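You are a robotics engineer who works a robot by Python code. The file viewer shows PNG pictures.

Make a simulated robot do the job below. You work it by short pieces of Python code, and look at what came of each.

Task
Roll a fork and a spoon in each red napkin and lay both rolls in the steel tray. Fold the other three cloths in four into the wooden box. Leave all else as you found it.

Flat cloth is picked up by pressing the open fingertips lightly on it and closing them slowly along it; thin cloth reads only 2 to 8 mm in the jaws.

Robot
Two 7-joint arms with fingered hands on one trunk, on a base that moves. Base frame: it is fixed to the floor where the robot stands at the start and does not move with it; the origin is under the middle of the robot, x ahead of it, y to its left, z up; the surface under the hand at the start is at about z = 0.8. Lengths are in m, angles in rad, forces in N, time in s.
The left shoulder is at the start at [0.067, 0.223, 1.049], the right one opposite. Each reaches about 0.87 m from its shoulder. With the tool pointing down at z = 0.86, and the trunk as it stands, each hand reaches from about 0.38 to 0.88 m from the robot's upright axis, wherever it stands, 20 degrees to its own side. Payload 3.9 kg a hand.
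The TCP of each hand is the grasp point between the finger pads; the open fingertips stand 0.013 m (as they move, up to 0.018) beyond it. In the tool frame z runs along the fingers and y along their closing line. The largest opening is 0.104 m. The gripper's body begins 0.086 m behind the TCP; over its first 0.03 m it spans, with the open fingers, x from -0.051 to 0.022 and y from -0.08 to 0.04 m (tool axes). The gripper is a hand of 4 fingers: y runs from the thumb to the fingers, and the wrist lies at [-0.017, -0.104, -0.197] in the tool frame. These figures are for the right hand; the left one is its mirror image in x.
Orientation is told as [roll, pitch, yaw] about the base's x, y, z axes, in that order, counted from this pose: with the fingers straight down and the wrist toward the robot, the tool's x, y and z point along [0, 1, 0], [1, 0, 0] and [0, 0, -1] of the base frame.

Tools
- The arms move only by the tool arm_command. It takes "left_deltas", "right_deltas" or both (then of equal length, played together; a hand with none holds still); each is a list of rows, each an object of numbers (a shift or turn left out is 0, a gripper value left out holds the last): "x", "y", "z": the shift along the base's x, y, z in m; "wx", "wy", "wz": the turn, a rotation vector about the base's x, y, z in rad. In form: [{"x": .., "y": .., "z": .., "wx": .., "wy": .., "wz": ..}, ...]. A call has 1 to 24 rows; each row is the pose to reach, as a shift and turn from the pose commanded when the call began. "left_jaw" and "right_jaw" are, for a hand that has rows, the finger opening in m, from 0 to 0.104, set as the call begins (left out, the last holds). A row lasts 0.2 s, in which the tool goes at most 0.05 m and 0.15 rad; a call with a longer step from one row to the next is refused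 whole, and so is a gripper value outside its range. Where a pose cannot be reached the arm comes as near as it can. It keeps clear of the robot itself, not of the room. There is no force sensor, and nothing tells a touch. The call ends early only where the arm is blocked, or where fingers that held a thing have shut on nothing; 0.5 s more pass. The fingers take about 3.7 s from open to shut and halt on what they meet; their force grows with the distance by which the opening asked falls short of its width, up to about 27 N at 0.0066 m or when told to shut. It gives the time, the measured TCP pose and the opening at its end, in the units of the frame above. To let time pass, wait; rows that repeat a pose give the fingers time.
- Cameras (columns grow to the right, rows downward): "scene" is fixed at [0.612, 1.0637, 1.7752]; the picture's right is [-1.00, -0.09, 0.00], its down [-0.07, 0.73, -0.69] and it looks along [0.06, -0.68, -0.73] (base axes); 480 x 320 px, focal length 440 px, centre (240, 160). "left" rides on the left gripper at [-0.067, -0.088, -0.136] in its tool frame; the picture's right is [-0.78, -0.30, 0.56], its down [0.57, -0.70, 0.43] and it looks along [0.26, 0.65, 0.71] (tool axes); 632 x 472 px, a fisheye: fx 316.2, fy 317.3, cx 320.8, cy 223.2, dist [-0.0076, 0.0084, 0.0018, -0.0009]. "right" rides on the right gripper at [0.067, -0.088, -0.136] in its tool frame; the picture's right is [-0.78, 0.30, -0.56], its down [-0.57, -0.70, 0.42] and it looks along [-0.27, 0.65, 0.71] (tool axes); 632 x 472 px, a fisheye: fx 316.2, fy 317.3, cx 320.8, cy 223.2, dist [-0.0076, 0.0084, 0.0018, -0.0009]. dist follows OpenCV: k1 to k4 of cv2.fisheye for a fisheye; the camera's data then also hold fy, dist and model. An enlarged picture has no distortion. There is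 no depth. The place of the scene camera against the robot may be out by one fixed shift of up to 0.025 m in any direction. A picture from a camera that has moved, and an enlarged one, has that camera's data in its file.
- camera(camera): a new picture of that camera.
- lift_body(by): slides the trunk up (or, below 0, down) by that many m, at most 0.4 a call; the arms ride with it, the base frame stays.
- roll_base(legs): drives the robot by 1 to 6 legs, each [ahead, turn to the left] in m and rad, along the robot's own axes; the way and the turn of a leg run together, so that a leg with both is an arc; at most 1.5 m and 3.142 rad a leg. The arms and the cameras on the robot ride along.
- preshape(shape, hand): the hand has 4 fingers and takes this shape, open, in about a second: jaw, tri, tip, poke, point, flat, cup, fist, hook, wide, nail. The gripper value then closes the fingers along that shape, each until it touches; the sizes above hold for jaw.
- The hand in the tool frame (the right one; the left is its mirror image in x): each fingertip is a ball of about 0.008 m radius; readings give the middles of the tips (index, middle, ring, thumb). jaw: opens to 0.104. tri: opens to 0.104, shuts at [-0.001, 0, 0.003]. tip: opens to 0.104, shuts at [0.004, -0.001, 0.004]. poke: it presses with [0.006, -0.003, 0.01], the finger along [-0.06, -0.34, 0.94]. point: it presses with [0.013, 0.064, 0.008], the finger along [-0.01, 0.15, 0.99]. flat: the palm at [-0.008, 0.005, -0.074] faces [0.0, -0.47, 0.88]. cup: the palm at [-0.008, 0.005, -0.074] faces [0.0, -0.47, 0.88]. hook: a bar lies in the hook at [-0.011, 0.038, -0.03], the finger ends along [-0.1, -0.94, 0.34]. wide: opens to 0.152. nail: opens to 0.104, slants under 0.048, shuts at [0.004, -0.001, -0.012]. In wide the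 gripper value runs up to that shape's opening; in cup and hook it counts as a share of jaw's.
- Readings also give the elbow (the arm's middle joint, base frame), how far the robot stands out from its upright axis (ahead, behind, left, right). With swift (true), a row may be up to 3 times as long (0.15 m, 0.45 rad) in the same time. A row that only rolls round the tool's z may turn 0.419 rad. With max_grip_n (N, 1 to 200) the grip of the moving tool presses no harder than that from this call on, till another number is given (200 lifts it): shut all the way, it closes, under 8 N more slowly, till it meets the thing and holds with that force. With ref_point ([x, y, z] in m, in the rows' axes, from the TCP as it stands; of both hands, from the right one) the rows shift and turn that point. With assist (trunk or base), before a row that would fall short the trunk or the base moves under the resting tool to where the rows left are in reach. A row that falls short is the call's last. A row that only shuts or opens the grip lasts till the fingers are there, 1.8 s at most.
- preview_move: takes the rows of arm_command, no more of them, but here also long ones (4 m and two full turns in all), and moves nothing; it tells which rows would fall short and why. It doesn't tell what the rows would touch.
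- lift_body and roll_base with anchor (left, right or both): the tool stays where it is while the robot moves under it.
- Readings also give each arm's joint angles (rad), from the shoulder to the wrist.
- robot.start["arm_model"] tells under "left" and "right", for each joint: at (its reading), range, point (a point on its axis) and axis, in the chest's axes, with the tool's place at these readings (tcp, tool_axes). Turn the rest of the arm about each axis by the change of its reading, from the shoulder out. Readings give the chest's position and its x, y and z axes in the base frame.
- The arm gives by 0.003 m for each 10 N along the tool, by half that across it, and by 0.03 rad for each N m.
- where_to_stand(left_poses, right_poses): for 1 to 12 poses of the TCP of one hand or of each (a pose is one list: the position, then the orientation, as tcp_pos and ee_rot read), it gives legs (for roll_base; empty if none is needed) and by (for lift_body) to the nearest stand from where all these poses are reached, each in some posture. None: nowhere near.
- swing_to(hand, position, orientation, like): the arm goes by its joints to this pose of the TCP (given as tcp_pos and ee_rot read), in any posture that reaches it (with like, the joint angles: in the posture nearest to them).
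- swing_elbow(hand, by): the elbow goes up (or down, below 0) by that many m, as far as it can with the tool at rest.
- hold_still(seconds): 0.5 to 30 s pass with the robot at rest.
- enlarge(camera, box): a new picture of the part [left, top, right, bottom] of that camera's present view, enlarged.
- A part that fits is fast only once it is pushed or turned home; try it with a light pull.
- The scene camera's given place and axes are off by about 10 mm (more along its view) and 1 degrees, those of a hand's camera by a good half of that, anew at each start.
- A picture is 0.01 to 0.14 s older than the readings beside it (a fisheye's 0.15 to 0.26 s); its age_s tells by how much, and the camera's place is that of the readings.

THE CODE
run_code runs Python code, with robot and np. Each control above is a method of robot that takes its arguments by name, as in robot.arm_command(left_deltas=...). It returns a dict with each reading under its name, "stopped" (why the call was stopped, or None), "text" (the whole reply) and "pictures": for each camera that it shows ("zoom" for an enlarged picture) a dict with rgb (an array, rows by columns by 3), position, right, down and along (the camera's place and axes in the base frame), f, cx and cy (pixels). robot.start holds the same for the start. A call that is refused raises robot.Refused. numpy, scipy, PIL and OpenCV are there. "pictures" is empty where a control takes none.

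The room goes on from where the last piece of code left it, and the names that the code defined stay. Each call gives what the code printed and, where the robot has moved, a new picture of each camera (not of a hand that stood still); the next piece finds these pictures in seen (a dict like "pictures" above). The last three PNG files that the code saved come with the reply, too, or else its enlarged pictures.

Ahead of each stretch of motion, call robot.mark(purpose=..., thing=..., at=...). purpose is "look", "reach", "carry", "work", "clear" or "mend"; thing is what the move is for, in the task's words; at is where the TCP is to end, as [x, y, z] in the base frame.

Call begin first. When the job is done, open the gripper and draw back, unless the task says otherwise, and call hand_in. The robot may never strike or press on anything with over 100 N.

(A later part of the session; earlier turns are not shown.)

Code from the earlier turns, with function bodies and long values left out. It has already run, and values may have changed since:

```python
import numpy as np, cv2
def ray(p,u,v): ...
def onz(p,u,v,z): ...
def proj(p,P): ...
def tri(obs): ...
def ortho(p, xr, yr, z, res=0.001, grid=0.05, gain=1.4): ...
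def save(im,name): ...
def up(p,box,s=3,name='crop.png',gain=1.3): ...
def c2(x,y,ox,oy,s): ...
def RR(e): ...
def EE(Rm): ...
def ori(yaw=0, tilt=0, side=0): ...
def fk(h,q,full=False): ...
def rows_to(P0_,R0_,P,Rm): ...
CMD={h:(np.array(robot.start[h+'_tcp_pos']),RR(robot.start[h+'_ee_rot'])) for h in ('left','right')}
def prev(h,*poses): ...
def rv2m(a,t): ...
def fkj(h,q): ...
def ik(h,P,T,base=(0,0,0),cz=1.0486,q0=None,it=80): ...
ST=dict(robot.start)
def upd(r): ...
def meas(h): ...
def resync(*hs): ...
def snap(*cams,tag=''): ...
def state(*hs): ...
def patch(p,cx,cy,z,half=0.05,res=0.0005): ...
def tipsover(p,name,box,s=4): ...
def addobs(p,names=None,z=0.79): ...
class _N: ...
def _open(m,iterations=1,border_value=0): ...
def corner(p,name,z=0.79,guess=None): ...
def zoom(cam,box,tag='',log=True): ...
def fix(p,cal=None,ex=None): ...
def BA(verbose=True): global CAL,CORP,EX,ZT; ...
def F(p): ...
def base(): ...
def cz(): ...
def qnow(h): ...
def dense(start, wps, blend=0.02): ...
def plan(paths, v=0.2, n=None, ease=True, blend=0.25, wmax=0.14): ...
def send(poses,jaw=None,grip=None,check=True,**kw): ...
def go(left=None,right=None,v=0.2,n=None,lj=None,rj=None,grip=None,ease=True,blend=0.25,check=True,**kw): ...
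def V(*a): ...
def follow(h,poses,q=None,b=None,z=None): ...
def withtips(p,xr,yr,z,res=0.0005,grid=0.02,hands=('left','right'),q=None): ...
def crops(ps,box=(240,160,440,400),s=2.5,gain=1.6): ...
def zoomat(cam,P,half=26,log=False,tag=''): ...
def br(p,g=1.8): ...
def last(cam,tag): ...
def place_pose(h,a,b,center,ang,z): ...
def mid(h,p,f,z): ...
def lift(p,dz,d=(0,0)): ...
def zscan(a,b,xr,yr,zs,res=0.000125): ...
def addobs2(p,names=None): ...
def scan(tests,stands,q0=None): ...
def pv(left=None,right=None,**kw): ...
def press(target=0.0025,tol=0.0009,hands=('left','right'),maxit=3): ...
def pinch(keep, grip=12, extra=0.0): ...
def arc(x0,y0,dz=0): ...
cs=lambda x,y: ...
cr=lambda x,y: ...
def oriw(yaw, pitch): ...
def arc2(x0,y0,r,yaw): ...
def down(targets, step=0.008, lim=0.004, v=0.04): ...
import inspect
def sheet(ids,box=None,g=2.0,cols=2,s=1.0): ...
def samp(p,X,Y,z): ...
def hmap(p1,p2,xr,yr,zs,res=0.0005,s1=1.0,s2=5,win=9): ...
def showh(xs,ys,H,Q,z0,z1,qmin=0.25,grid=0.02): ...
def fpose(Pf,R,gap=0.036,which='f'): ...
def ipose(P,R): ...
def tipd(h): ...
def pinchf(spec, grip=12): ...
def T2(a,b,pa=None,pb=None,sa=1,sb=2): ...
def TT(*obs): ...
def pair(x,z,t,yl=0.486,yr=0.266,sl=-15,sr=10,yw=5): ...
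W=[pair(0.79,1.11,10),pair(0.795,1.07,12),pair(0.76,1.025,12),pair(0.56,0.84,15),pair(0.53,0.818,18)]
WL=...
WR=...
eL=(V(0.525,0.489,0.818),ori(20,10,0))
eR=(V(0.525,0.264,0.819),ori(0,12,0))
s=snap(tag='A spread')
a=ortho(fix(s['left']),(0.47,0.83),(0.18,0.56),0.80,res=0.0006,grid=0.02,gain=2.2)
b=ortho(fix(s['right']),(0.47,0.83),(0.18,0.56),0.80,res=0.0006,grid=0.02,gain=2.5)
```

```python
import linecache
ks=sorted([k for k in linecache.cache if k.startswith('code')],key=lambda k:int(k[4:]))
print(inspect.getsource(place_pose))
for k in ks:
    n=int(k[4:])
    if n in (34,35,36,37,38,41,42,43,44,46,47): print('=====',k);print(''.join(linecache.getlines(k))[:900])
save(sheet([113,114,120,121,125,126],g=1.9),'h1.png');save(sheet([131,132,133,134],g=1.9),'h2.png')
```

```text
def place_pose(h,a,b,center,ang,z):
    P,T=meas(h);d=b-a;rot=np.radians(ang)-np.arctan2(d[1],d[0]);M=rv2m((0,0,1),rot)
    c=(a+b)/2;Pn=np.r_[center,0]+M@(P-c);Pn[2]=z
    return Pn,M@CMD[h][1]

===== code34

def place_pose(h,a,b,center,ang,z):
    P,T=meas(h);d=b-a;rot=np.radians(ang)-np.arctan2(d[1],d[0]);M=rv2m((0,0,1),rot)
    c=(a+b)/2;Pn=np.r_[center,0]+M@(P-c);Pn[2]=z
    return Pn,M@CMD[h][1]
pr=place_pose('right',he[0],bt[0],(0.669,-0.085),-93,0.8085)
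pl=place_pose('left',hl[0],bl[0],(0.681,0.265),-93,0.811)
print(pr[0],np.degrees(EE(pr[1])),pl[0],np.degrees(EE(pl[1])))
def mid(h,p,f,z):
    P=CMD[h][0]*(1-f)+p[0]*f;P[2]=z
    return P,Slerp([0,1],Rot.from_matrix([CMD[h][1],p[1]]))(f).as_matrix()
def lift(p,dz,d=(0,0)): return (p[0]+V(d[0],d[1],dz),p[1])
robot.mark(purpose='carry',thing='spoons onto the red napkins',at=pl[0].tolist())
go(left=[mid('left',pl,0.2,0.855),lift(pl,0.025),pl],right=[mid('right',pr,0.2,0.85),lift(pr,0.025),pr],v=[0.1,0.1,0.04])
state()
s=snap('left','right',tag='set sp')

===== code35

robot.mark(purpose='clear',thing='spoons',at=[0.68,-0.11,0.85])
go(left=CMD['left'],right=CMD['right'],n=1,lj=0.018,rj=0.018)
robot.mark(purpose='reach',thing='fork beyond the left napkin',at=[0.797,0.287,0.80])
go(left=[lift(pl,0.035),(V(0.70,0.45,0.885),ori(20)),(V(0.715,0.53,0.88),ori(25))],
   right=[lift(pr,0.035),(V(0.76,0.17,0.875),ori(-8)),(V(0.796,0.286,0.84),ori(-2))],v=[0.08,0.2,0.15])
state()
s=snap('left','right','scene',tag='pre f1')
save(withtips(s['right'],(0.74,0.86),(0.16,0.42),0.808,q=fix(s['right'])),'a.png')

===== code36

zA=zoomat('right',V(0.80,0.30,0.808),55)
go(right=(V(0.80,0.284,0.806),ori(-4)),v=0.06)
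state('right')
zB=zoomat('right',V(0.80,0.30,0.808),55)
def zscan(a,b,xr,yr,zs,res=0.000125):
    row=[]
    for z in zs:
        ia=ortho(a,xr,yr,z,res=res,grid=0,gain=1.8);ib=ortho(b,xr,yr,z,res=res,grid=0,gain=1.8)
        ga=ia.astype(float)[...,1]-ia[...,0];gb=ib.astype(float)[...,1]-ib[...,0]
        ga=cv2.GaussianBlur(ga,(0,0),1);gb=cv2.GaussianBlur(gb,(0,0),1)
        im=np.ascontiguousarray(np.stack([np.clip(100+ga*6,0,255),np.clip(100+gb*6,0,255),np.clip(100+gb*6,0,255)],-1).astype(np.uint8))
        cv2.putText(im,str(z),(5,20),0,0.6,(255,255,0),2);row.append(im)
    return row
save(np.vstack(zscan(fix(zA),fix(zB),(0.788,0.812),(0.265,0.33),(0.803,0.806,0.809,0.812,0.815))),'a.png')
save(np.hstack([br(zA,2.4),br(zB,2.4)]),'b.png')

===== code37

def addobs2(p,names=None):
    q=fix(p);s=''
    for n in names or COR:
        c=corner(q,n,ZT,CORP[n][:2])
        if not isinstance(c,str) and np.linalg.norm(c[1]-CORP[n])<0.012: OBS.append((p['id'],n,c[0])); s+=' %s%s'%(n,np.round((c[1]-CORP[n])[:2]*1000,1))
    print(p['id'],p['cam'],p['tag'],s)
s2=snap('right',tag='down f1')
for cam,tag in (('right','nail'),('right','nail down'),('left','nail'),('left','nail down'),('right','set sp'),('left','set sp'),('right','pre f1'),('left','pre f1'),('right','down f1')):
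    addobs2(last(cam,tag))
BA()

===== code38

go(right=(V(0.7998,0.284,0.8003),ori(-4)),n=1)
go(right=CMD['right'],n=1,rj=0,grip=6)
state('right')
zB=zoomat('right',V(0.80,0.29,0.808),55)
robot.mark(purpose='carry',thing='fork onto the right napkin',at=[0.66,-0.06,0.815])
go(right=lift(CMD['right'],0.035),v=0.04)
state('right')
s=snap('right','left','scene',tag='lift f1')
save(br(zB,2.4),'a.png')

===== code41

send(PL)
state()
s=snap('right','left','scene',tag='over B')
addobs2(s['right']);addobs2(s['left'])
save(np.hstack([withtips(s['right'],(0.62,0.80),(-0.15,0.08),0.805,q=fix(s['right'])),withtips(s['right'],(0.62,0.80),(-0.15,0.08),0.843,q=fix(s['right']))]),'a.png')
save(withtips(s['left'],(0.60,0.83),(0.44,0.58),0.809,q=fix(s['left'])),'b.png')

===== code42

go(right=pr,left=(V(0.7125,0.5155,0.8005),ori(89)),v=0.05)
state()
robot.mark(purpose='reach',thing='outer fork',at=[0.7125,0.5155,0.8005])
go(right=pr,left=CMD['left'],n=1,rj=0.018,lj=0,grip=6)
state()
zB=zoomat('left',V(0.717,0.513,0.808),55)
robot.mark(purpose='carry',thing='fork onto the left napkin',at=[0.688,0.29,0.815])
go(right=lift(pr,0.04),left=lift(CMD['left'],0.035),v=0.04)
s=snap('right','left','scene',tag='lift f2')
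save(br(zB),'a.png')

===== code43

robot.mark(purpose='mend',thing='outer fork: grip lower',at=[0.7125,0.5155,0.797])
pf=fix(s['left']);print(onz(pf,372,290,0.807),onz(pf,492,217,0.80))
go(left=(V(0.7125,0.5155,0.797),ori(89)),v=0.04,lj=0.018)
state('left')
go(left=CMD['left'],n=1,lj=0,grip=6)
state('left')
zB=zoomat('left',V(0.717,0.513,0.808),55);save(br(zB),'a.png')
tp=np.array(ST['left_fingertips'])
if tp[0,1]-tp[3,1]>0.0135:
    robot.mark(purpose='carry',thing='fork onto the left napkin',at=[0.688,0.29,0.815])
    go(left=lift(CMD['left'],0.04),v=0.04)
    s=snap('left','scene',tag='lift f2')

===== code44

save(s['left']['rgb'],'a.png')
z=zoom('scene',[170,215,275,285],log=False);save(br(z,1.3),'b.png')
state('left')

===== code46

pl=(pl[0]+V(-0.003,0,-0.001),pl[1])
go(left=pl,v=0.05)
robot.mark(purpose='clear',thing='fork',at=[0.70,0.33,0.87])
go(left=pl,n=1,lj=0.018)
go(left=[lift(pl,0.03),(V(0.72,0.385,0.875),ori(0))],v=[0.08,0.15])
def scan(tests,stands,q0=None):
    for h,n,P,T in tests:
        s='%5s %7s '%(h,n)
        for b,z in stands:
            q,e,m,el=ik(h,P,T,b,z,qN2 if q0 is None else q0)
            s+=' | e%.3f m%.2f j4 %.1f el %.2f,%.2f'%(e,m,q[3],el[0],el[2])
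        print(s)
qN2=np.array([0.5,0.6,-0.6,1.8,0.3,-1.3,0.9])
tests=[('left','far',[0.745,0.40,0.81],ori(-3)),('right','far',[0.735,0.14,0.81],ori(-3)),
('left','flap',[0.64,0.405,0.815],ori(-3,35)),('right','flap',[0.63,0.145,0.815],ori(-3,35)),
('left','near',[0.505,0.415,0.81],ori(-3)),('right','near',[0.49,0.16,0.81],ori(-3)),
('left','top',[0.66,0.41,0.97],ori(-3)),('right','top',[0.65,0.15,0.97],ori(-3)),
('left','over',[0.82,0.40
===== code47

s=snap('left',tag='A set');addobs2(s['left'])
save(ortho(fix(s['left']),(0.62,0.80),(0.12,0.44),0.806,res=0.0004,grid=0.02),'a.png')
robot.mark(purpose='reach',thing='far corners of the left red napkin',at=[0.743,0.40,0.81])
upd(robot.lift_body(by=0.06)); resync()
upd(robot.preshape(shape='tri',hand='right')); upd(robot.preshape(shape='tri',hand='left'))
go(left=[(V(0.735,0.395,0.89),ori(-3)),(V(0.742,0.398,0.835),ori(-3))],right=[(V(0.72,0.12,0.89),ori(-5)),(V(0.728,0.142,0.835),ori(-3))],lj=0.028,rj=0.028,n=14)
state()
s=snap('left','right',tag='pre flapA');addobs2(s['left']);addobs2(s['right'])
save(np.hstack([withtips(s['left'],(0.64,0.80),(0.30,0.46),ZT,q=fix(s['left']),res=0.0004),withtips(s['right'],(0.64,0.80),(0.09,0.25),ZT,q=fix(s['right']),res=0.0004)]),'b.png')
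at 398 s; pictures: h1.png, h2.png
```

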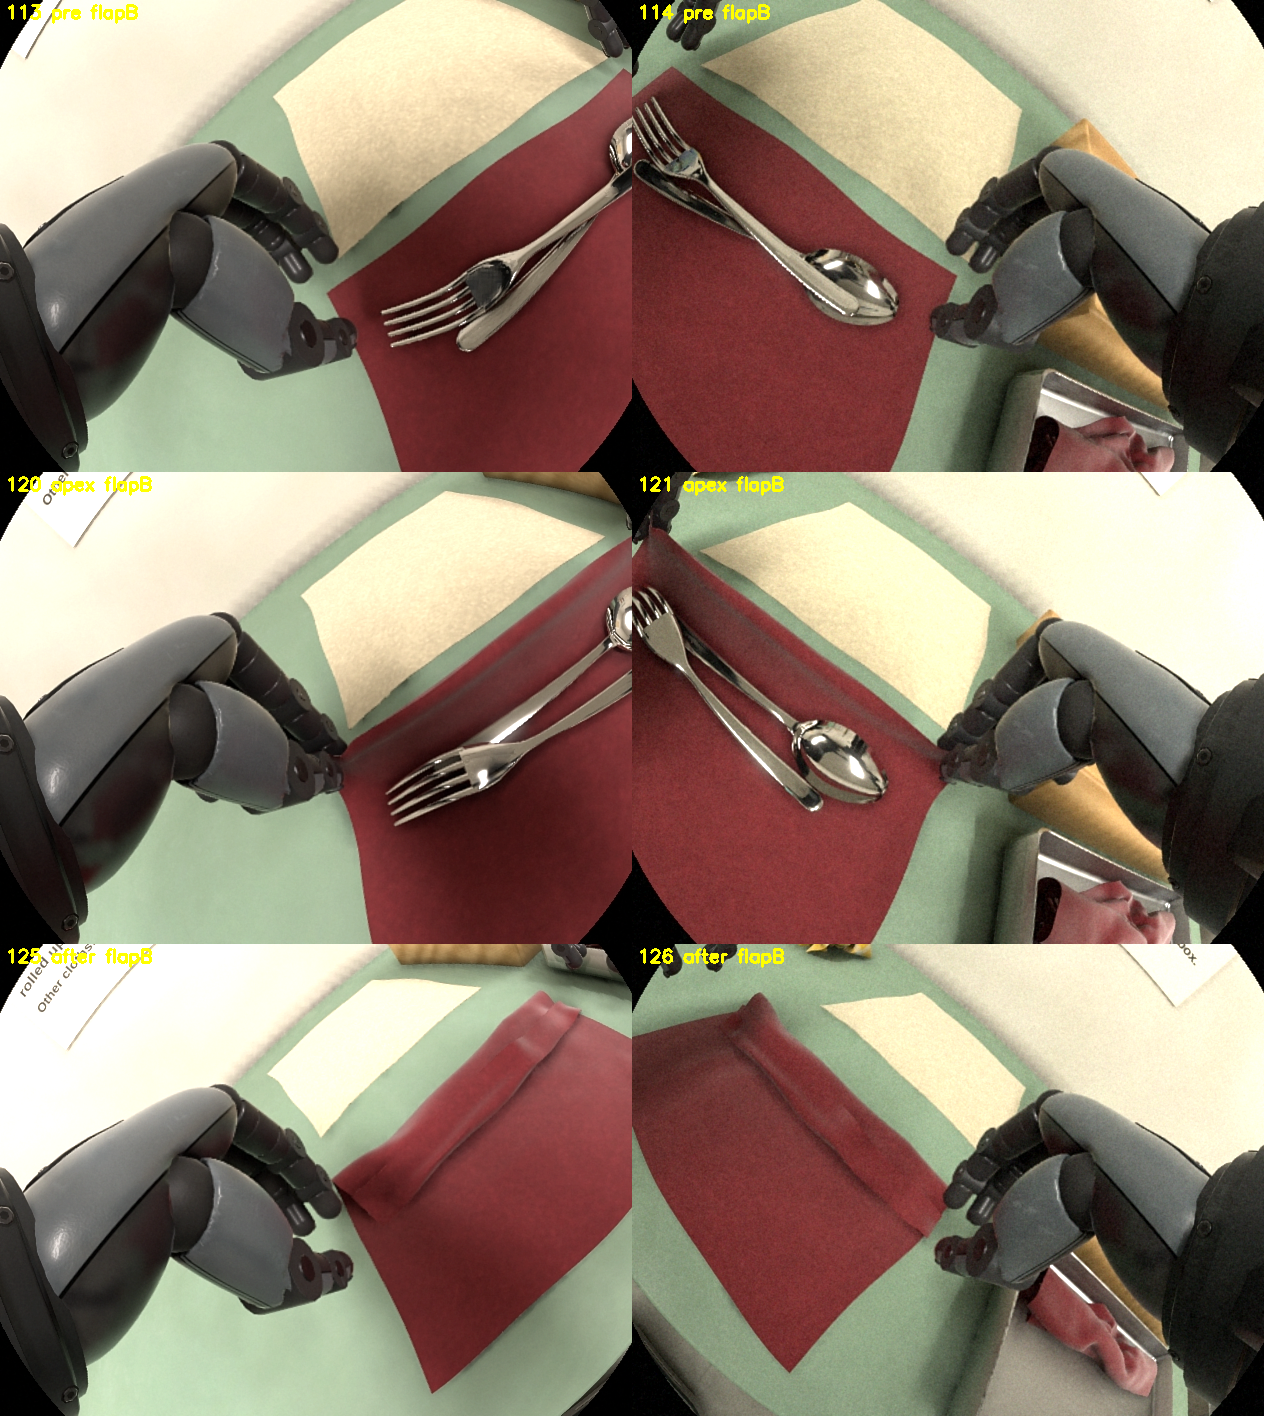

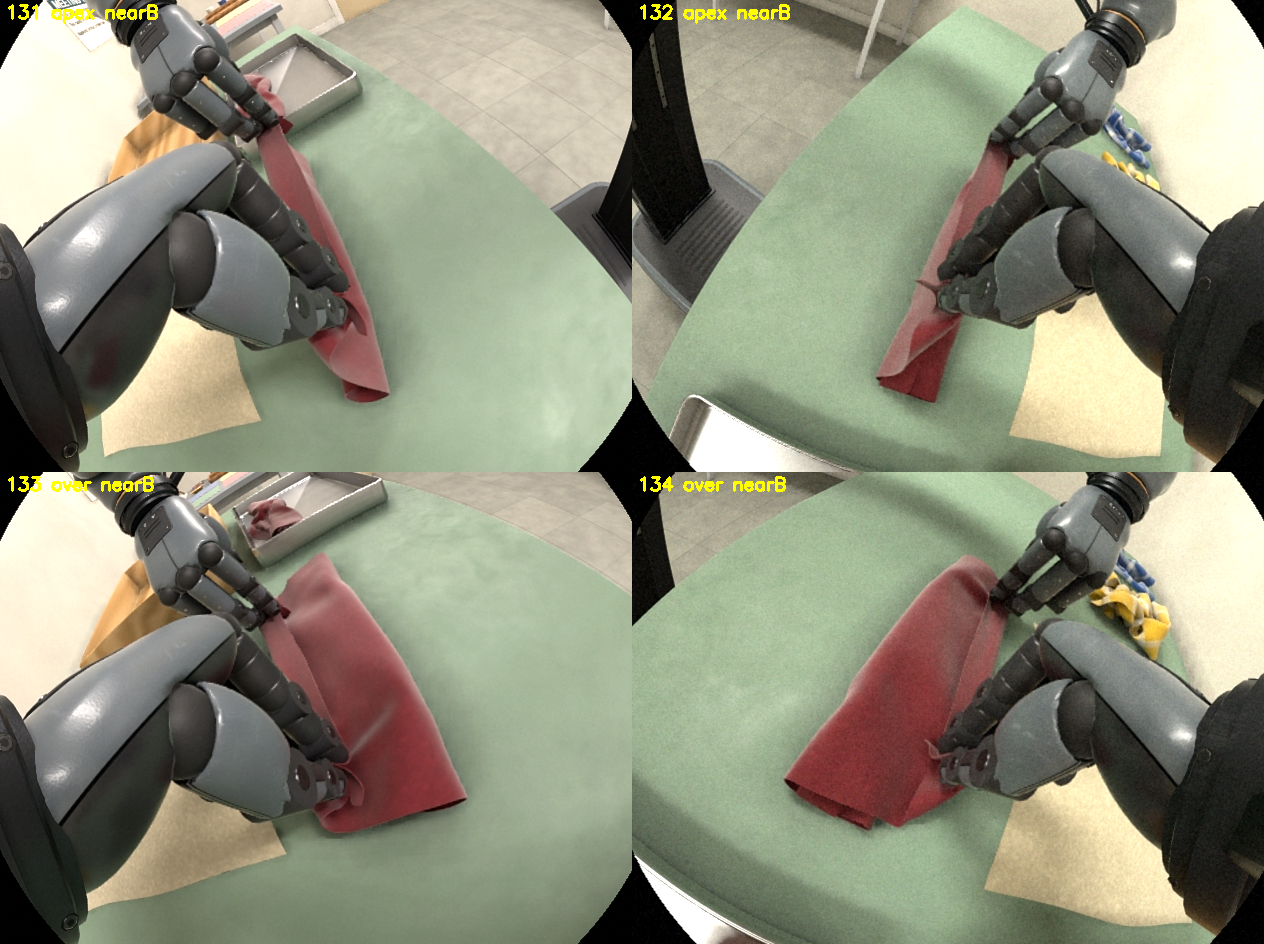

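```python
zs1=zoomat('scene',V(0.655,0.14,0.805),half=36,log=True,tag='spoon');zs2=zoomat('scene',V(0.69,0.59,0.805),half=60,log=True,tag='fork')
a=ortho(fix(zs1),(0.58,0.72),(0.02,0.26),0.806,res=0.0004,grid=0.02,gain=1.6);b=ortho(fix(s['right']),(0.58,0.72),(0.02,0.26),0.806,res=0.0004,grid=0.02,gain=2.2)
c=ortho(fix(zs2),(0.62,0.76),(0.47,0.71),0.806,res=0.0004,grid=0.02,gain=1.6);d=ortho(fix(last('left','hang A')),(0.62,0.76),(0.47,0.71),0.806,res=0.0004,grid=0.02,gain=2.0)
save(np.vstack([np.hstack([a,b]),np.hstack([c,d])]),'w.png')
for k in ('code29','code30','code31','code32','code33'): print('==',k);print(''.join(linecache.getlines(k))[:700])
```

```text
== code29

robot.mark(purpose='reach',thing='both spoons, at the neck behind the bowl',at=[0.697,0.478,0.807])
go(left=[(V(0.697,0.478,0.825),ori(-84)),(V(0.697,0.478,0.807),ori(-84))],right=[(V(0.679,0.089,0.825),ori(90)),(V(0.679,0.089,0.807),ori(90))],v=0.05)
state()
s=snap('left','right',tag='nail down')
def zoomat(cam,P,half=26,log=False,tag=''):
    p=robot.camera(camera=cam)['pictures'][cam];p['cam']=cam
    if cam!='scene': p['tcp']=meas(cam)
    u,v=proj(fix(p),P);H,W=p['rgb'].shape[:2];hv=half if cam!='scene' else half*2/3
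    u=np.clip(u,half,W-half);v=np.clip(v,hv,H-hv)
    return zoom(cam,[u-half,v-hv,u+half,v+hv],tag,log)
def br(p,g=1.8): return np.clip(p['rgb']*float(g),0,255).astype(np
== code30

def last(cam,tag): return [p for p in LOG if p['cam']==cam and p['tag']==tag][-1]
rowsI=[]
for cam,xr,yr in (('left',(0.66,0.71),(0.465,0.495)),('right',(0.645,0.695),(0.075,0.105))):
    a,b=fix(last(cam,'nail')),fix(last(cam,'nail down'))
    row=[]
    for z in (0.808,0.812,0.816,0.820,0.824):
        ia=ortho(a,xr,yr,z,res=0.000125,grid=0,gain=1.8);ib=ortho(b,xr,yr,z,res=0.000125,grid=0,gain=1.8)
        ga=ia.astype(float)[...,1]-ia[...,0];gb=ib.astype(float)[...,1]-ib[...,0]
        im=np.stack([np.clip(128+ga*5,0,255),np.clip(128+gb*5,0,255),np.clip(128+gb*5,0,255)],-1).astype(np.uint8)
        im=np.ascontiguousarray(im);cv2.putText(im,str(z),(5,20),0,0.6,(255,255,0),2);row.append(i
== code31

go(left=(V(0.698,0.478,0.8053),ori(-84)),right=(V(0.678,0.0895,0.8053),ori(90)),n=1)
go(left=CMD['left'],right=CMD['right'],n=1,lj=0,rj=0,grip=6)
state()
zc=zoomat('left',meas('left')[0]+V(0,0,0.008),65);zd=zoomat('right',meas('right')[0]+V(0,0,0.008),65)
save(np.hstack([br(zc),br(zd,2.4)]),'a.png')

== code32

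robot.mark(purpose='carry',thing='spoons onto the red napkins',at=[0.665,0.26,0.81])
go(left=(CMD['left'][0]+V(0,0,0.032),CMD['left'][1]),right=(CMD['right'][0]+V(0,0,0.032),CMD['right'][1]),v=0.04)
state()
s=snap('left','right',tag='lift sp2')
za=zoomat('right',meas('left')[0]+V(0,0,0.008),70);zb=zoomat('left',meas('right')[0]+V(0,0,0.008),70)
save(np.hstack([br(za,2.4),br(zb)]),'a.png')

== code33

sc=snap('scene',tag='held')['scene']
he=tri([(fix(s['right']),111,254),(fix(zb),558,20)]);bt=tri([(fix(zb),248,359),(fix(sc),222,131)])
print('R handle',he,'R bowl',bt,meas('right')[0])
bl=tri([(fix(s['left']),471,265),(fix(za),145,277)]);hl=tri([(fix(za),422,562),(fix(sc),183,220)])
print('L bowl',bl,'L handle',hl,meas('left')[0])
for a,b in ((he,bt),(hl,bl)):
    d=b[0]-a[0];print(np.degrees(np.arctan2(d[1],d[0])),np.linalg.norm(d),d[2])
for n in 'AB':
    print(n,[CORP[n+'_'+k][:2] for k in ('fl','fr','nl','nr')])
at 398 s; pictures: w.png
```

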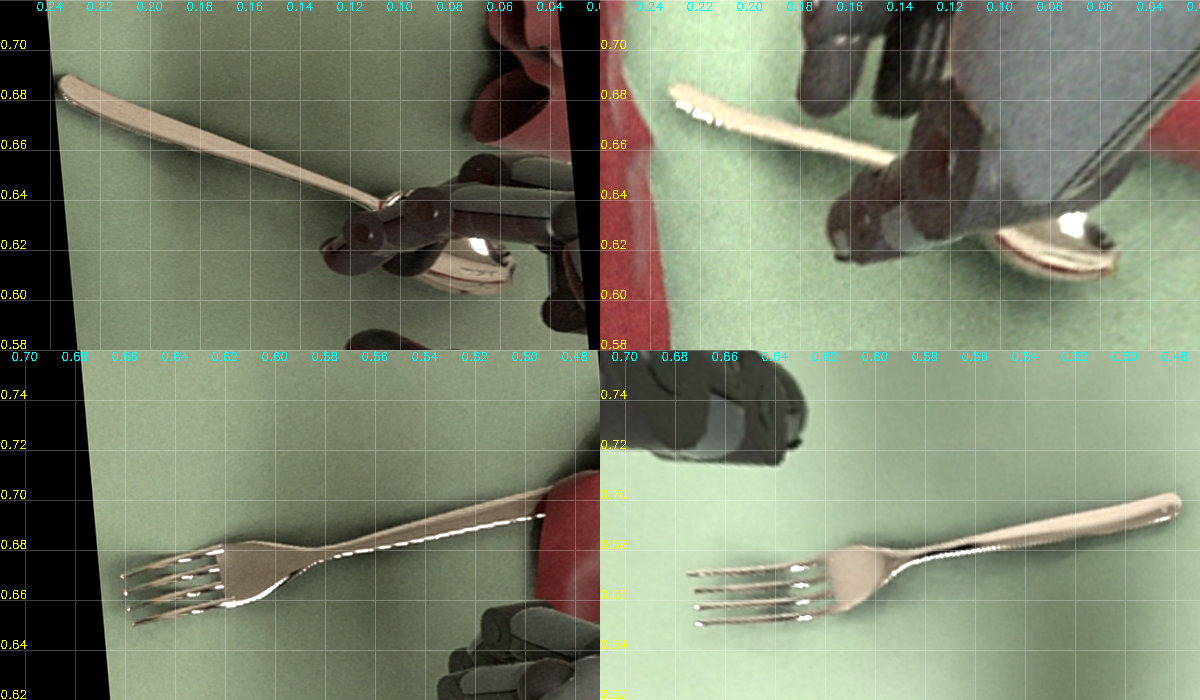

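```python
GS=(V(0.643,0.121,0.8053),ori(-22));GF=(V(0.679,0.577,0.798),ori(12))
robot.mark(purpose='reach',thing='spoon and fork, at their necks',at=[0.643,0.121,0.805])
upd(robot.preshape(shape='nail',hand='right'));upd(robot.preshape(shape='nail',hand='left'))
go(left=[lift(GF,0.06),lift(GF,0.035)],right=[lift(GS,0.055),lift(GS,0.03)],lj=0.018,rj=0.018,n=15)
state()
s=snap('left','right',tag='pre nail2')
a=withtips(s['left'],(0.64,0.72),(0.52,0.63),0.808,res=0.0002,grid=0.01,hands=('left',),q=fix(s['left']));b=withtips(s['right'],(0.60,0.68),(0.07,0.18),0.814,res=0.0002,grid=0.01,hands=('right',),q=fix(s['right']))
save(np.clip(np.hstack([a[:400],b[:400]])*1.4,0,255).astype(np.uint8),'w.png')
```

```text
t 403.4 stopped None base [0.1689, 0.0115, 0.3] chest z 1.2082
left pos [0.6796, 0.5762, 0.8327] err [ 0.0006 -0.0008 -0.0003] rot [0.003, 0.002, 0.206] gap 0.0178 q [0.632, 1.176, -0.941, 1.499, 0.99, -0.656, 0.518] elb [0.239, 0.5221, 1.1261]
   tips [[-0.0087, 0.0163, -0.0126], [0.0111, -0.0025, -0.046], [0.0298, -0.0069, -0.0543], [-0.001, -0.0183, -0.0137]]
right pos [0.6434, 0.1198, 0.8354] err [ 0.0004 -0.0012  0.0001] rot [0.002, 0.004, -0.381] gap 0.0174 q [0.696, 0.506, -1.253, 1.916, 0.232, -1.897, 2.021] elb [0.5261, -0.2061, 1.0159]
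   tips [[0.0087, 0.0161, -0.0126], [-0.0107, -0.0028, -0.0463], [-0.0298, -0.0076, -0.0538], [0.0013, -0.0179, -0.0129]]
at 403 s; pictures: scene, right, left, w.png
```

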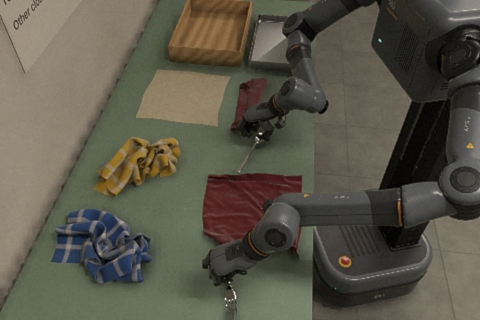

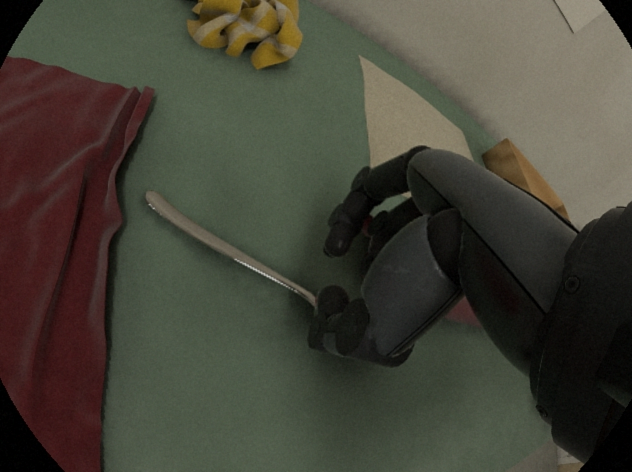

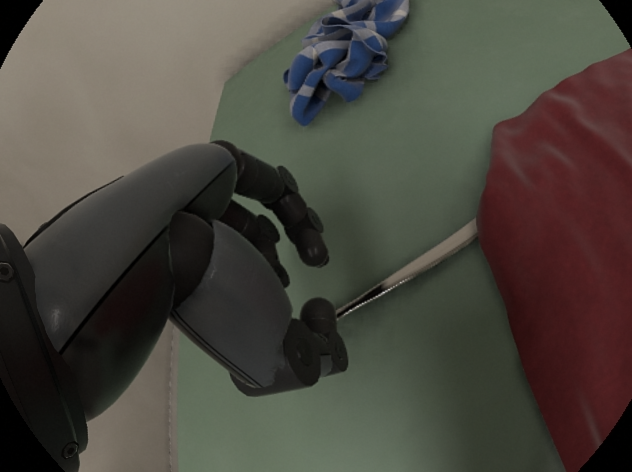

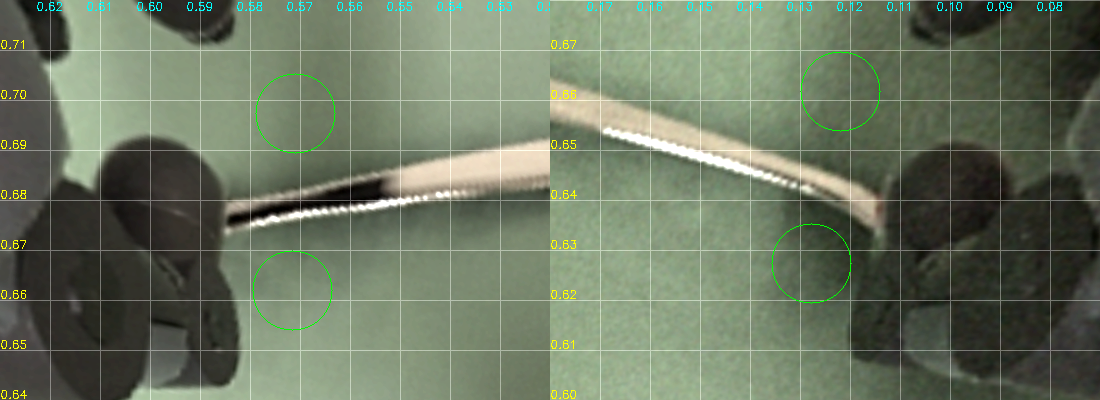

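```python
GS=(V(0.642,0.122,0.8048),ori(-22));GF=(V(0.679,0.577,0.7975),ori(12))
go(left=GF,right=GS,v=0.05)
go(left=GF,right=GS,n=1,lj=0,rj=0,grip=6);state();print(tipd('left'),tipd('right'))
if tipd('left')[0]>0.0135 and tipd('right')[0]>0.0135:
    robot.mark(purpose='carry',thing='spoon and fork onto the red napkin',at=[0.705,0.34,0.81])
    go(left=[lift(GF,0.008,(-0.002,0.008)),lift(GF,0.04,(-0.004,0.02))],right=[lift(GS,0.008),lift(GS,0.04)],v=0.04);print(tipd('left'),tipd('right'))
s=snap(tag='lift cut2')
```

```text
t 406.2 stopped None base [0.1689, 0.0115, 0.3] chest z 1.2079
left pos [0.6786, 0.576, 0.7978] err [-0.0004 -0.001   0.0003] rot [0.005, 0.002, 0.206] gap 0.0022 q [0.632, 1.124, -0.998, 1.422, 0.953, -0.586, 0.532] elb [0.2469, 0.5161, 1.113]
   tips [[-0.008, 0.0063, -0.0119], [0.0108, -0.003, -0.051], [0.0307, -0.0068, -0.0594], [0.0, -0.0105, -0.0142]]
right pos [0.6413, 0.1214, 0.8058] err [-0.0007 -0.0006  0.001 ] rot [0.003, 0.004, -0.381] gap 0.0034 q [0.688, 0.494, -1.304, 1.854, 0.215, -1.833, 2.058] elb [0.522, -0.204, 1.0121]
   tips [[0.0078, 0.0062, -0.0128], [-0.0106, -0.0032, -0.0512], [-0.0297, -0.0068, -0.0594], [0.001, -0.0105, -0.0138]]
(np.float64(0.0168), np.float64(0.0075)) (np.float64(0.0167), np.float64(0.0073))
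(np.float64(0.0154), np.float64(0.0083)) (np.float64(0.0136), np.float64(0.0068))
at 408 s; pictures: scene, right, left
```

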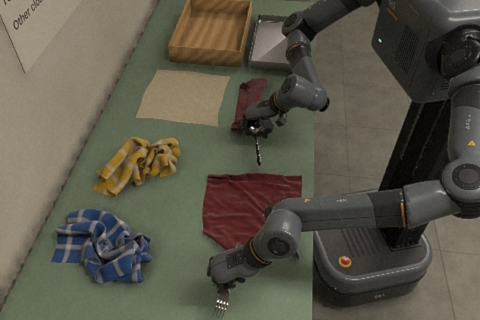

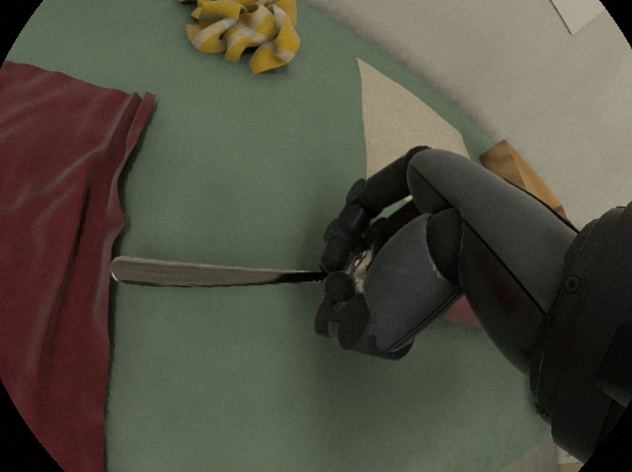

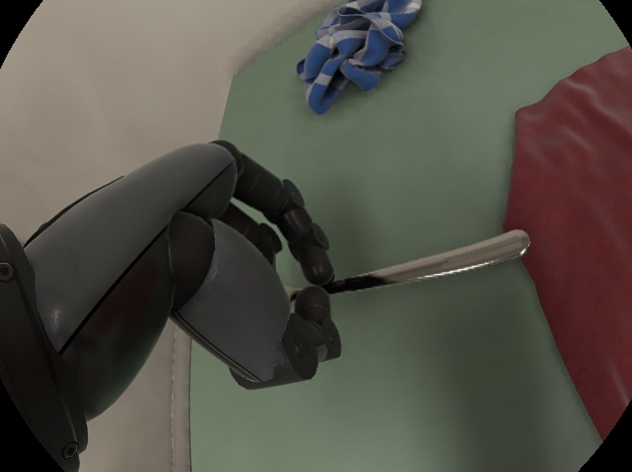

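```python
def onsphere(p,u,v,C,r):
    o,d=ray(p,u,v);d=d/np.linalg.norm(d);b=d@(o-C);disc=b*b-((o-C)@(o-C)-r*r);return [np.round(o+d*(-b+sg*np.sqrt(max(disc,0))),4) for sg in(-1,1)]
Pr,Tr=meas('right');pinR=Pr+Tr@V(0.004,-0.002,-0.009);Pl,Tl=meas('left');pinL=Pl+Tl@V(-0.004,-0.002,-0.009)
print(pinR,onsphere(fix(s['right']),112,268,pinR,0.118),TT((s['right'],112,268),(s['scene'],259.5,163)))
print(pinL,onsphere(fix(s['left']),530,242,pinL,0.098))
zs=zoomat('scene',V(0.685,0.64,0.85),half=30,log=True);save(br(zs,1.8),'z.png')
```

```text
[0.6417 0.1256 0.8541] [array([0.6069, 0.2278, 0.9017]), array([0.6323, 0.2373, 0.8172])] (array([0.6238, 0.2336, 0.8483]), [0.0009, 0.0009])
[0.674  0.5916 0.8468] [array([0.6454, 0.5014, 0.8724]), array([0.657 , 0.4952, 0.8407])]
at 408 s; pictures: z.png
```

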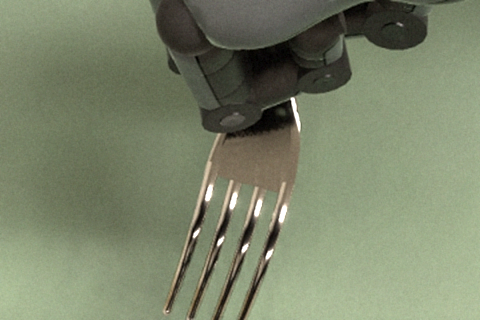

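```python
u=lambda a:V(np.cos(np.radians(a)),np.sin(np.radians(a)),0)
PS=place_pose('right',pinR-0.075*u(99),pinR+0.113*u(99),(0.681,0.358),91,0.8085)
PF=place_pose('left',pinL-0.098*u(80),pinL+0.095*u(80),(0.672,0.374),91,0.812)
print(PS[0],np.degrees(EE(PS[1])),PF[0],np.degrees(EE(PF[1])))
follow('right',[PS]);follow('left',[PF])
robot.mark(purpose='carry',thing='spoon onto the red napkin',at=np.round(PS[0],3).tolist())
go(right=[mid('right',PS,0.5,0.85),lift(PS,0.025),PS],left=[CMD['left'],(V(0.68,0.59,0.845),ori(18)),(V(0.68,0.585,0.85),PF[1])],v=[0.12,0.1,0.04])
robot.mark(purpose='clear',thing='spoon',at=[0.70,0.17,0.87])
go(right=PS,n=1,rj=0.018)
robot.mark(purpose='carry',thing='fork onto the red napkin',at=np.round(PF[0],3).tolist())
go(right=[lift(PS,0.035),(V(0.72,0.22,0.875),ori(-15)),(V(0.735,0.16,0.875),ori(-10))],left=[CMD['left'],(V(0.675,0.50,0.855),PF[1]),lift(PF,0.03)],v=[0.08,0.12,0.12])
s=snap(tag='fork over A');state();print(tipd('left'))
a=withtips(s['left'],(0.62,0.74),(0.24,0.50),0.806,res=0.0003,hands=(),q=fix(s['left']));b=withtips(s['right'],(0.62,0.74),(0.24,0.50),0.806,res=0.0003,hands=(),q=fix(s['right']))
c=withtips(s['left'],(0.62,0.74),(0.24,0.50),0.848,res=0.0003,hands=('left',),q=fix(s['left']))
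save(np.clip(np.vstack([a,b,c])*1.5,0,255).astype(np.uint8),'w.png')
```

```text
[0.6811 0.3346 0.8085] [  0.   0. -30.] [0.6722 0.38   0.812 ] [ 0.  0. 23.]
right [0.681 0.335 0.808] e0.012 m0.03 [ 1.36 -0.37 -1.77  0.46  1.08 -1.43  2.13] elb [0.46 0.06 1.12]
left [0.672 0.38  0.812] e0.000 m0.68 [ 0.52  0.94 -0.98  1.83  0.35 -1.07  1.23] elb [0.25 0.49 1.06]
PREVIEW: right hand would fall short: row 12, 13, 14, 15 (row 12: the arm would meet the robot's body; short by 0.005 m and 0.0 rad; the last pose is in reach with the trunk moved by -0.05 m; with assist the robot looks for a place from which the rows are in reach)
left fingertips at the last pose, as now bent (base frame): [[0.688, 0.579, 0.862], [0.673, 0.593, 0.905], [0.664, 0.61, 0.912], [0.67, 0.58, 0.863]]
right fingertips at the last pose, as now bent (base frame): [[0.689, 0.338, 0.82], [0.673, 0.325, 0.862], [0.661, 0.31, 0.87], [0.673, 0.338, 0.822]]
Traceback (most recent call last):
  File "code177", line 7, in <module>
    go(right=[mid('right',PS,0.5,0.85),lift(PS,0.025),PS],left=[CMD['left'],(V(0.68,0.59,0.845),ori(18)),(V(0.68,0.585,0.85),PF[1])],v=[0.12,0.1,0.04])
    ~~^^^^^^^^^^^^^^^^^^^^^^^^^^^^^^^^^^^^^^^^^^^^^^^^^^^^^^^^^^^^^^^^^^^^^^^^^^^^^^^^^^^^^^^^^^^^^^^^^^^^^^^^^^^^^^^^^^^^^^^^^^^^^^^^^^^^^^^^^^^^^^^^^
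  File "code16", line 46, in go
    return send(plan(paths,v,n,ease,blend),jaw,grip,check,**kw)
  File "code16", line 32, in send
    if 'short' in t: print('PREVIEW:',t); raise RuntimeError('out of reach')
                                          ^^^^^^^^^^^^^^^^^^^^^^^^^^^^^^^^^^
RuntimeError: out of reach
at 408 s; pictures: scene
```

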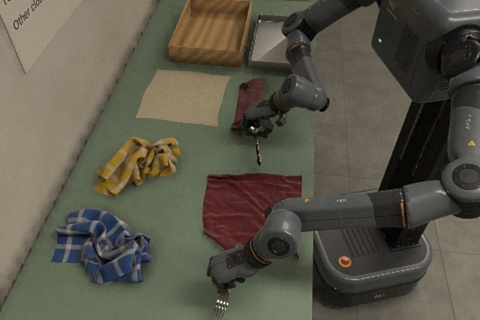

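```python
tests=[('right','place',*PS),('left','place',*PF),
('left','far',V(0.735,0.46,0.81),ori(0)),('right','far',V(0.742,0.275,0.81),ori(0)),
('left','flap',V(0.63,0.47,0.82),ori(0,28)),('right','flap',V(0.63,0.265,0.82),ori(0,28)),
('left','near',V(0.535,0.47,0.81),ori(0)),('right','near',V(0.53,0.25,0.81),ori(0)),
('left','top',V(0.65,0.47,0.93),ori(0,-15)),('right','top',V(0.65,0.25,0.93),ori(0,-15)),
('left','over',V(0.76,0.47,0.82),ori(0,-25)),('right','over',V(0.76,0.25,0.82),ori(0,-25)),('right','grip',V(0.67,0.365,0.812),ori(0))]
scan(tests,[((0.169,0.0115,0.3),1.21),((0.169,0.0115,0.55),1.21),((0.169,0.0115,0.7),1.21),((0.169,0.0115,0.55),1.16)])
```

```text
right   place  | e0.019 m0.03 j4 0.4 el 0.46,1.12 | e0.000 m0.23 j4 0.9 el 0.49,1.02 | e0.000 m0.19 j4 1.1 el 0.47,0.98 | e0.000 m0.12 j4 1.1 el 0.49,0.97
 left   place  | e0.000 m0.72 j4 1.8 el 0.23,1.00 | e0.000 m0.87 j4 1.6 el 0.23,1.00 | e0.000 m0.73 j4 1.4 el 0.22,1.02 | e0.000 m0.78 j4 1.7 el 0.23,0.97
 left     far  | e0.000 m1.09 j4 1.4 el 0.28,1.04 | e0.000 m0.85 j4 1.1 el 0.29,1.06 | e0.000 m0.61 j4 0.8 el 0.30,1.08 | e0.000 m0.91 j4 1.2 el 0.28,1.02
right     far  | e0.000 m0.47 j4 1.1 el 0.52,1.04 | e0.000 m0.50 j4 1.4 el 0.52,0.99 | e0.000 m0.46 j4 1.5 el 0.52,0.97 | e0.000 m0.39 j4 1.5 el 0.54,0.95
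 left    flap  | e0.000 m0.72 j4 1.8 el 0.11,1.02 | e0.000 m0.86 j4 1.7 el 0.10,1.01 | e0.000 m0.97 j4 1.5 el 0.11,1.01 | e0.000 m0.72 j4 1.8 el 0.10,0.97
right    flap  | e0.000 m0.31 j4 1.3 el 0.39,0.95 | e0.000 m0.40 j4 1.5 el 0.38,0.93 | e0.000 m0.44 j4 1.6 el 0.38,0.92 | e0.000 m0.37 j4 1.6 el 0.38,0.88
 left    near  | e0.000 m0.45 j4 2.1 el 0.09,1.08 | e0.000 m0.60 j4 1.9 el 0.08,1.04 | e0.000 m0.72 j4 1.8 el 0.08,1.03 | e0.000 m0.50 j4 2.0 el 0.08,1.00
right    near  | e0.000 m0.30 j4 1.6 el 0.36,0.94 | e0.000 m0.32 j4 1.7 el 0.34,0.92 | e0.000 m0.33 j4 1.8 el 0.34,0.92 | e0.000 m0.24 j4 1.8 el 0.33,0.88
 left     top  | e0.000 m0.73 j4 1.8 el 0.25,1.13 | e0.000 m0.74 j4 1.5 el 0.25,1.13 | e0.000 m0.75 j4 1.3 el 0.25,1.13 | e0.000 m0.70 j4 1.6 el 0.25,1.11
right     top  | e0.000 m0.40 j4 1.7 el 0.60,1.15 | e0.000 m0.35 j4 2.0 el 0.64,1.15 | e0.000 m0.35 j4 2.1 el 0.66,1.16 | e0.000 m0.44 j4 2.0 el 0.65,1.18
 left    over  | e0.000 m0.62 j4 0.7 el 0.42,1.11 | e0.043 m0.27 j4 0.3 el 0.39,1.14 | e0.077 m0.27 j4 0.3 el 0.36,1.14 | e0.031 m0.12 j4 0.2 el 0.41,1.11
right    over  | e0.000 m0.52 j4 0.9 el 0.55,1.09 | e0.000 m0.51 j4 1.3 el 0.60,1.06 | e0.000 m0.50 j4 1.5 el 0.62,1.06 | e0.000 m0.48 j4 1.4 el 0.62,1.05
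right    grip  | e0.000 m0.22 j4 0.8 el 0.49,1.08 | e0.000 m0.45 j4 1.2 el 0.52,1.02 | e0.000 m0.39 j4 1.3 el 0.51,0.98 | e0.000 m0.34 j4 1.3 el 0.53,0.98
at 408 s; pictures: none, as the robot has not moved
```

```python
print({k:v for k,v in ST.items() if 'stand' in k or 'out' in k})
robot.mark(purpose='carry',thing='spoon onto the red napkin',at=np.round(PS[0],3).tolist())
r=upd(robot.roll_base(legs=[[0.04,0.2]],anchor='both'));print(r['stopped']);resync();state()
go(right=[mid('right',PS,0.5,0.85),lift(PS,0.025),PS],left=[CMD['left'],(V(0.68,0.59,0.845),ori(18)),(V(0.68,0.585,0.85),PF[1])],v=[0.12,0.1,0.04])
robot.mark(purpose='clear',thing='spoon',at=[0.70,0.17,0.87])
go(right=PS,n=1,rj=0.018)
robot.mark(purpose='carry',thing='fork onto the red napkin',at=np.round(PF[0],3).tolist())
go(right=[lift(PS,0.035),(V(0.72,0.22,0.875),ori(-15)),(V(0.735,0.16,0.875),ori(-10))],left=[CMD['left'],(V(0.675,0.50,0.855),PF[1]),lift(PF,0.03)],v=[0.08,0.12,0.12])
s=snap(tag='fork over A');state();print(tipd('left'))
a=withtips(s['left'],(0.62,0.74),(0.24,0.50),0.806,res=0.0003,hands=(),q=fix(s['left']));b=withtips(s['right'],(0.62,0.74),(0.24,0.50),0.806,res=0.0003,hands=(),q=fix(s['right']))
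c=withtips(s['left'],(0.62,0.74),(0.24,0.50),0.848,res=0.0003,hands=('left',),q=fix(s['left']))
save(np.clip(np.vstack([a,b,c])*1.5,0,255).astype(np.uint8),'w.png')
```

```text
{'stands out': [0.71, 0.24, 0.53, 0.37], "left joints allow a turn about the tool's z of": [1.047, -2.094], "right joints allow a turn about the tool's z of": [0.698, -1.92]}
None
t 410.8 stopped None base [0.2075, 0.0272, 0.502] chest z 1.2081
left pos [0.6755, 0.5957, 0.8379] err [0. 0. 0.] rot [0.002, 0.0, 0.208] gap 0.0 q [0.777, 1.002, -1.018, 1.471, 0.979, -0.714, 0.44] elb [0.2319, 0.5309, 1.112]
   tips [[-0.0078, 0.0046, -0.0129], [0.0108, -0.0025, -0.0551], [0.029, -0.0049, -0.0627], [0.0002, -0.0108, -0.013]]
right pos [0.6423, 0.1209, 0.8447] err [0. 0. 0.] rot [0.0, -0.003, -0.387] gap 0.0 q [0.592, 0.778, -1.262, 2.222, 0.283, -2.012, 2.25] elb [0.603, -0.198, 1.0339]
   tips [[0.0082, 0.0044, -0.0126], [-0.011, -0.0024, -0.0531], [-0.03, -0.0056, -0.0622], [0.0002, -0.0092, -0.0141]]
t 418.7 stopped None base [0.2075, 0.0272, 0.502] chest z 1.2078
left pos [0.6723, 0.3799, 0.8419] err [ 0.0001 -0.0001 -0.0001] rot [-0.001, 0.0, 0.401] gap 0.0 q [0.675, 0.789, -1.091, 1.88, 0.36, -1.178, 1.183] elb [0.2501, 0.4949, 1.0541]
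   tips [[-0.0078, 0.0046, -0.0129], [0.0108, -0.0025, -0.0551], [0.029, -0.0049, -0.0627], [0.0002, -0.0108, -0.013]]
right pos [0.7349, 0.1595, 0.8754] err [-0.0001 -0.0005  0.0004] rot [0.0, -0.002, -0.178] gap 0.0182 q [1.0, 0.946, -1.421, 2.098, 0.571, -1.658, 2.122] elb [0.6611, -0.1819, 1.1359]
   tips [[0.0093, 0.0159, -0.0122], [-0.0112, -0.0042, -0.0462], [-0.0296, -0.0069, -0.0546], [-0.0001, -0.0175, -0.0134]]
(np.float64(0.0154), np.float64(0.0083))
at 419 s; pictures: scene, right, left, w.png
```

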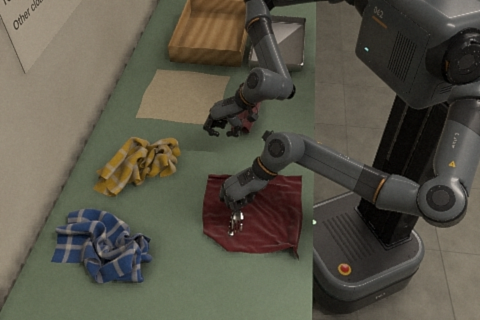

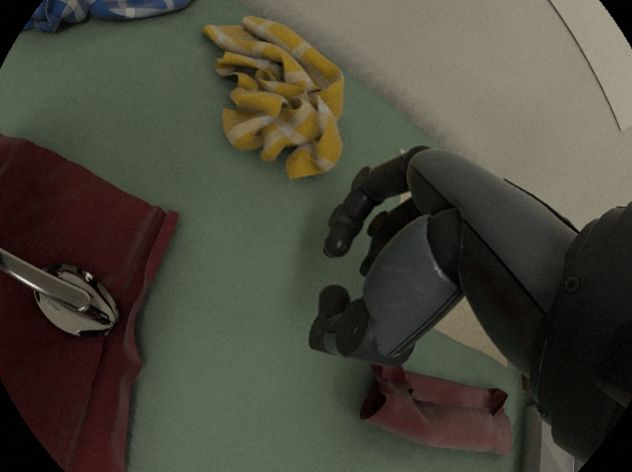

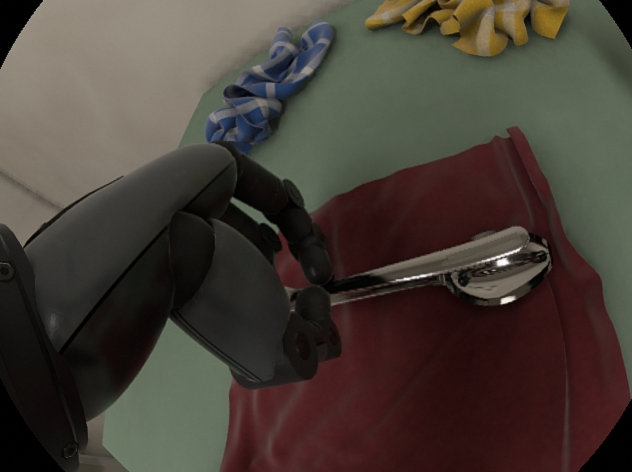

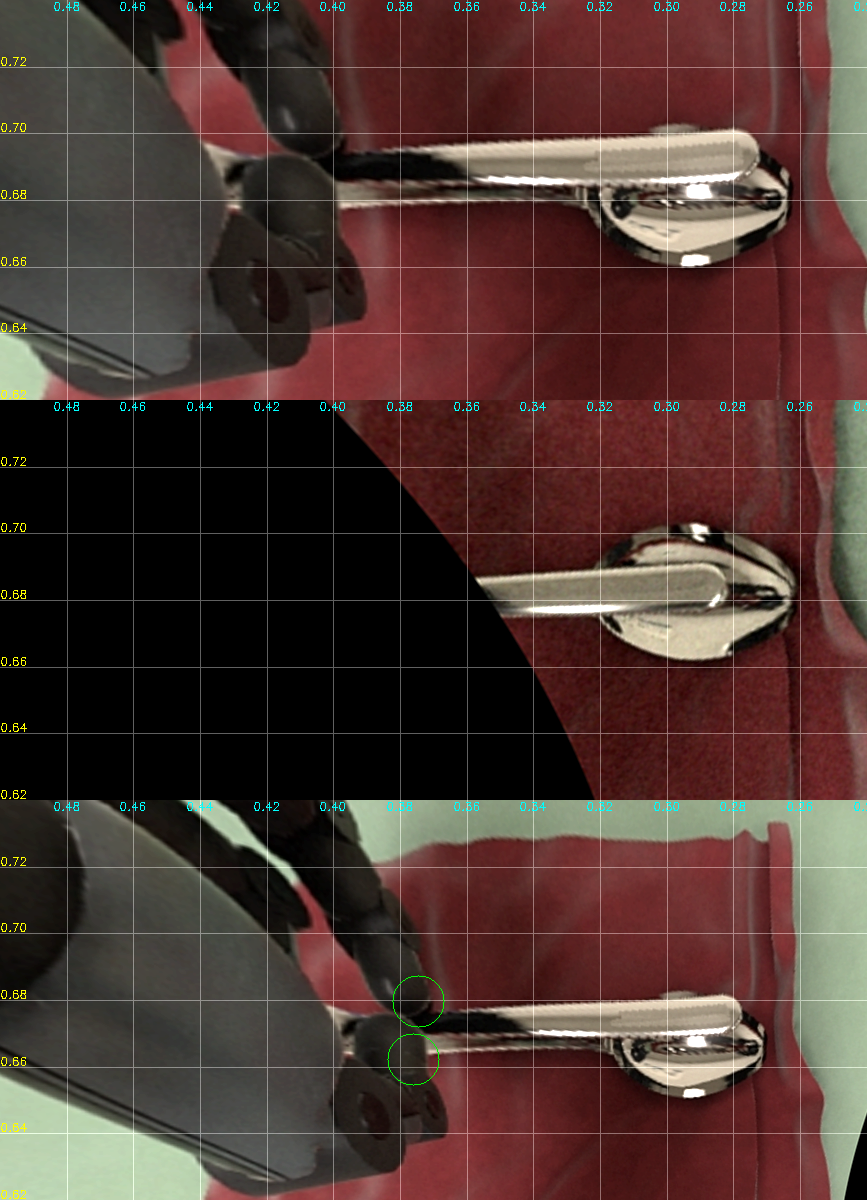

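```python
PF=(PF[0]+V(0.001,0,0),PF[1])
go(left=PF,v=0.05)
robot.mark(purpose='clear',thing='fork',at=[0.71,0.45,0.87])
go(left=PF,n=1,lj=0.018)
go(left=[lift(PF,0.03),(V(0.715,0.455,0.87),ori(10))],v=[0.08,0.15])
upd(robot.preshape(shape='tri',hand='right'));upd(robot.preshape(shape='tri',hand='left'))
robot.mark(purpose='reach',thing='far edge of the red napkin',at=[0.742,0.275,0.81])
go(left=[(V(0.725,0.456,0.86),ori(8)),(V(0.728,0.452,0.84),ori(8))],right=[(V(0.742,0.25,0.865),ori(-8)),(V(0.742,0.268,0.84),ori(-8))],lj=0.036,rj=0.036,n=12)
s=snap(tag='pre flapA2');state()
a=withtips(s['left'],(0.64,0.80),(0.36,0.52),0.802,res=0.0003,hands=('left',),q=fix(s['left']));b=withtips(s['right'],(0.64,0.80),(0.21,0.37),0.802,res=0.0003,hands=('right',),q=fix(s['right']))
save(np.clip(np.hstack([a[:533,:533],b[:533,:533]])*1.5,0,255).astype(np.uint8),'w.png')
```

```text
t 427.9 stopped None base [0.2075, 0.0272, 0.502] chest z 1.2083
left pos [0.7285, 0.4519, 0.8395] err [ 0.0005 -0.0001 -0.0005] rot [-0.003, -0.004, 0.138] gap 0.0356 q [0.812, 0.794, -1.072, 1.576, 0.705, -0.859, 0.7] elb [0.2769, 0.5029, 1.0831]
   tips [[-0.0084, 0.0255, 0.0042], [0.0112, 0.0255, 0.0044], [0.0299, -0.0067, -0.0531], [-0.0001, -0.0263, 0.0027]]
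right pos [0.7424, 0.2676, 0.8399] err [ 0.0004 -0.0004 -0.0001] rot [0.003, 0.004, -0.143] gap 0.0358 q [1.084, 0.583, -1.459, 1.677, 0.588, -1.587, 2.077] elb [0.6542, -0.078, 1.109]
   tips [[0.0089, 0.0261, 0.0038], [-0.011, 0.0267, 0.0045], [-0.0296, -0.0069, -0.0546], [0.0, -0.0274, 0.0032]]
at 428 s; pictures: scene, right, left, w.png
```

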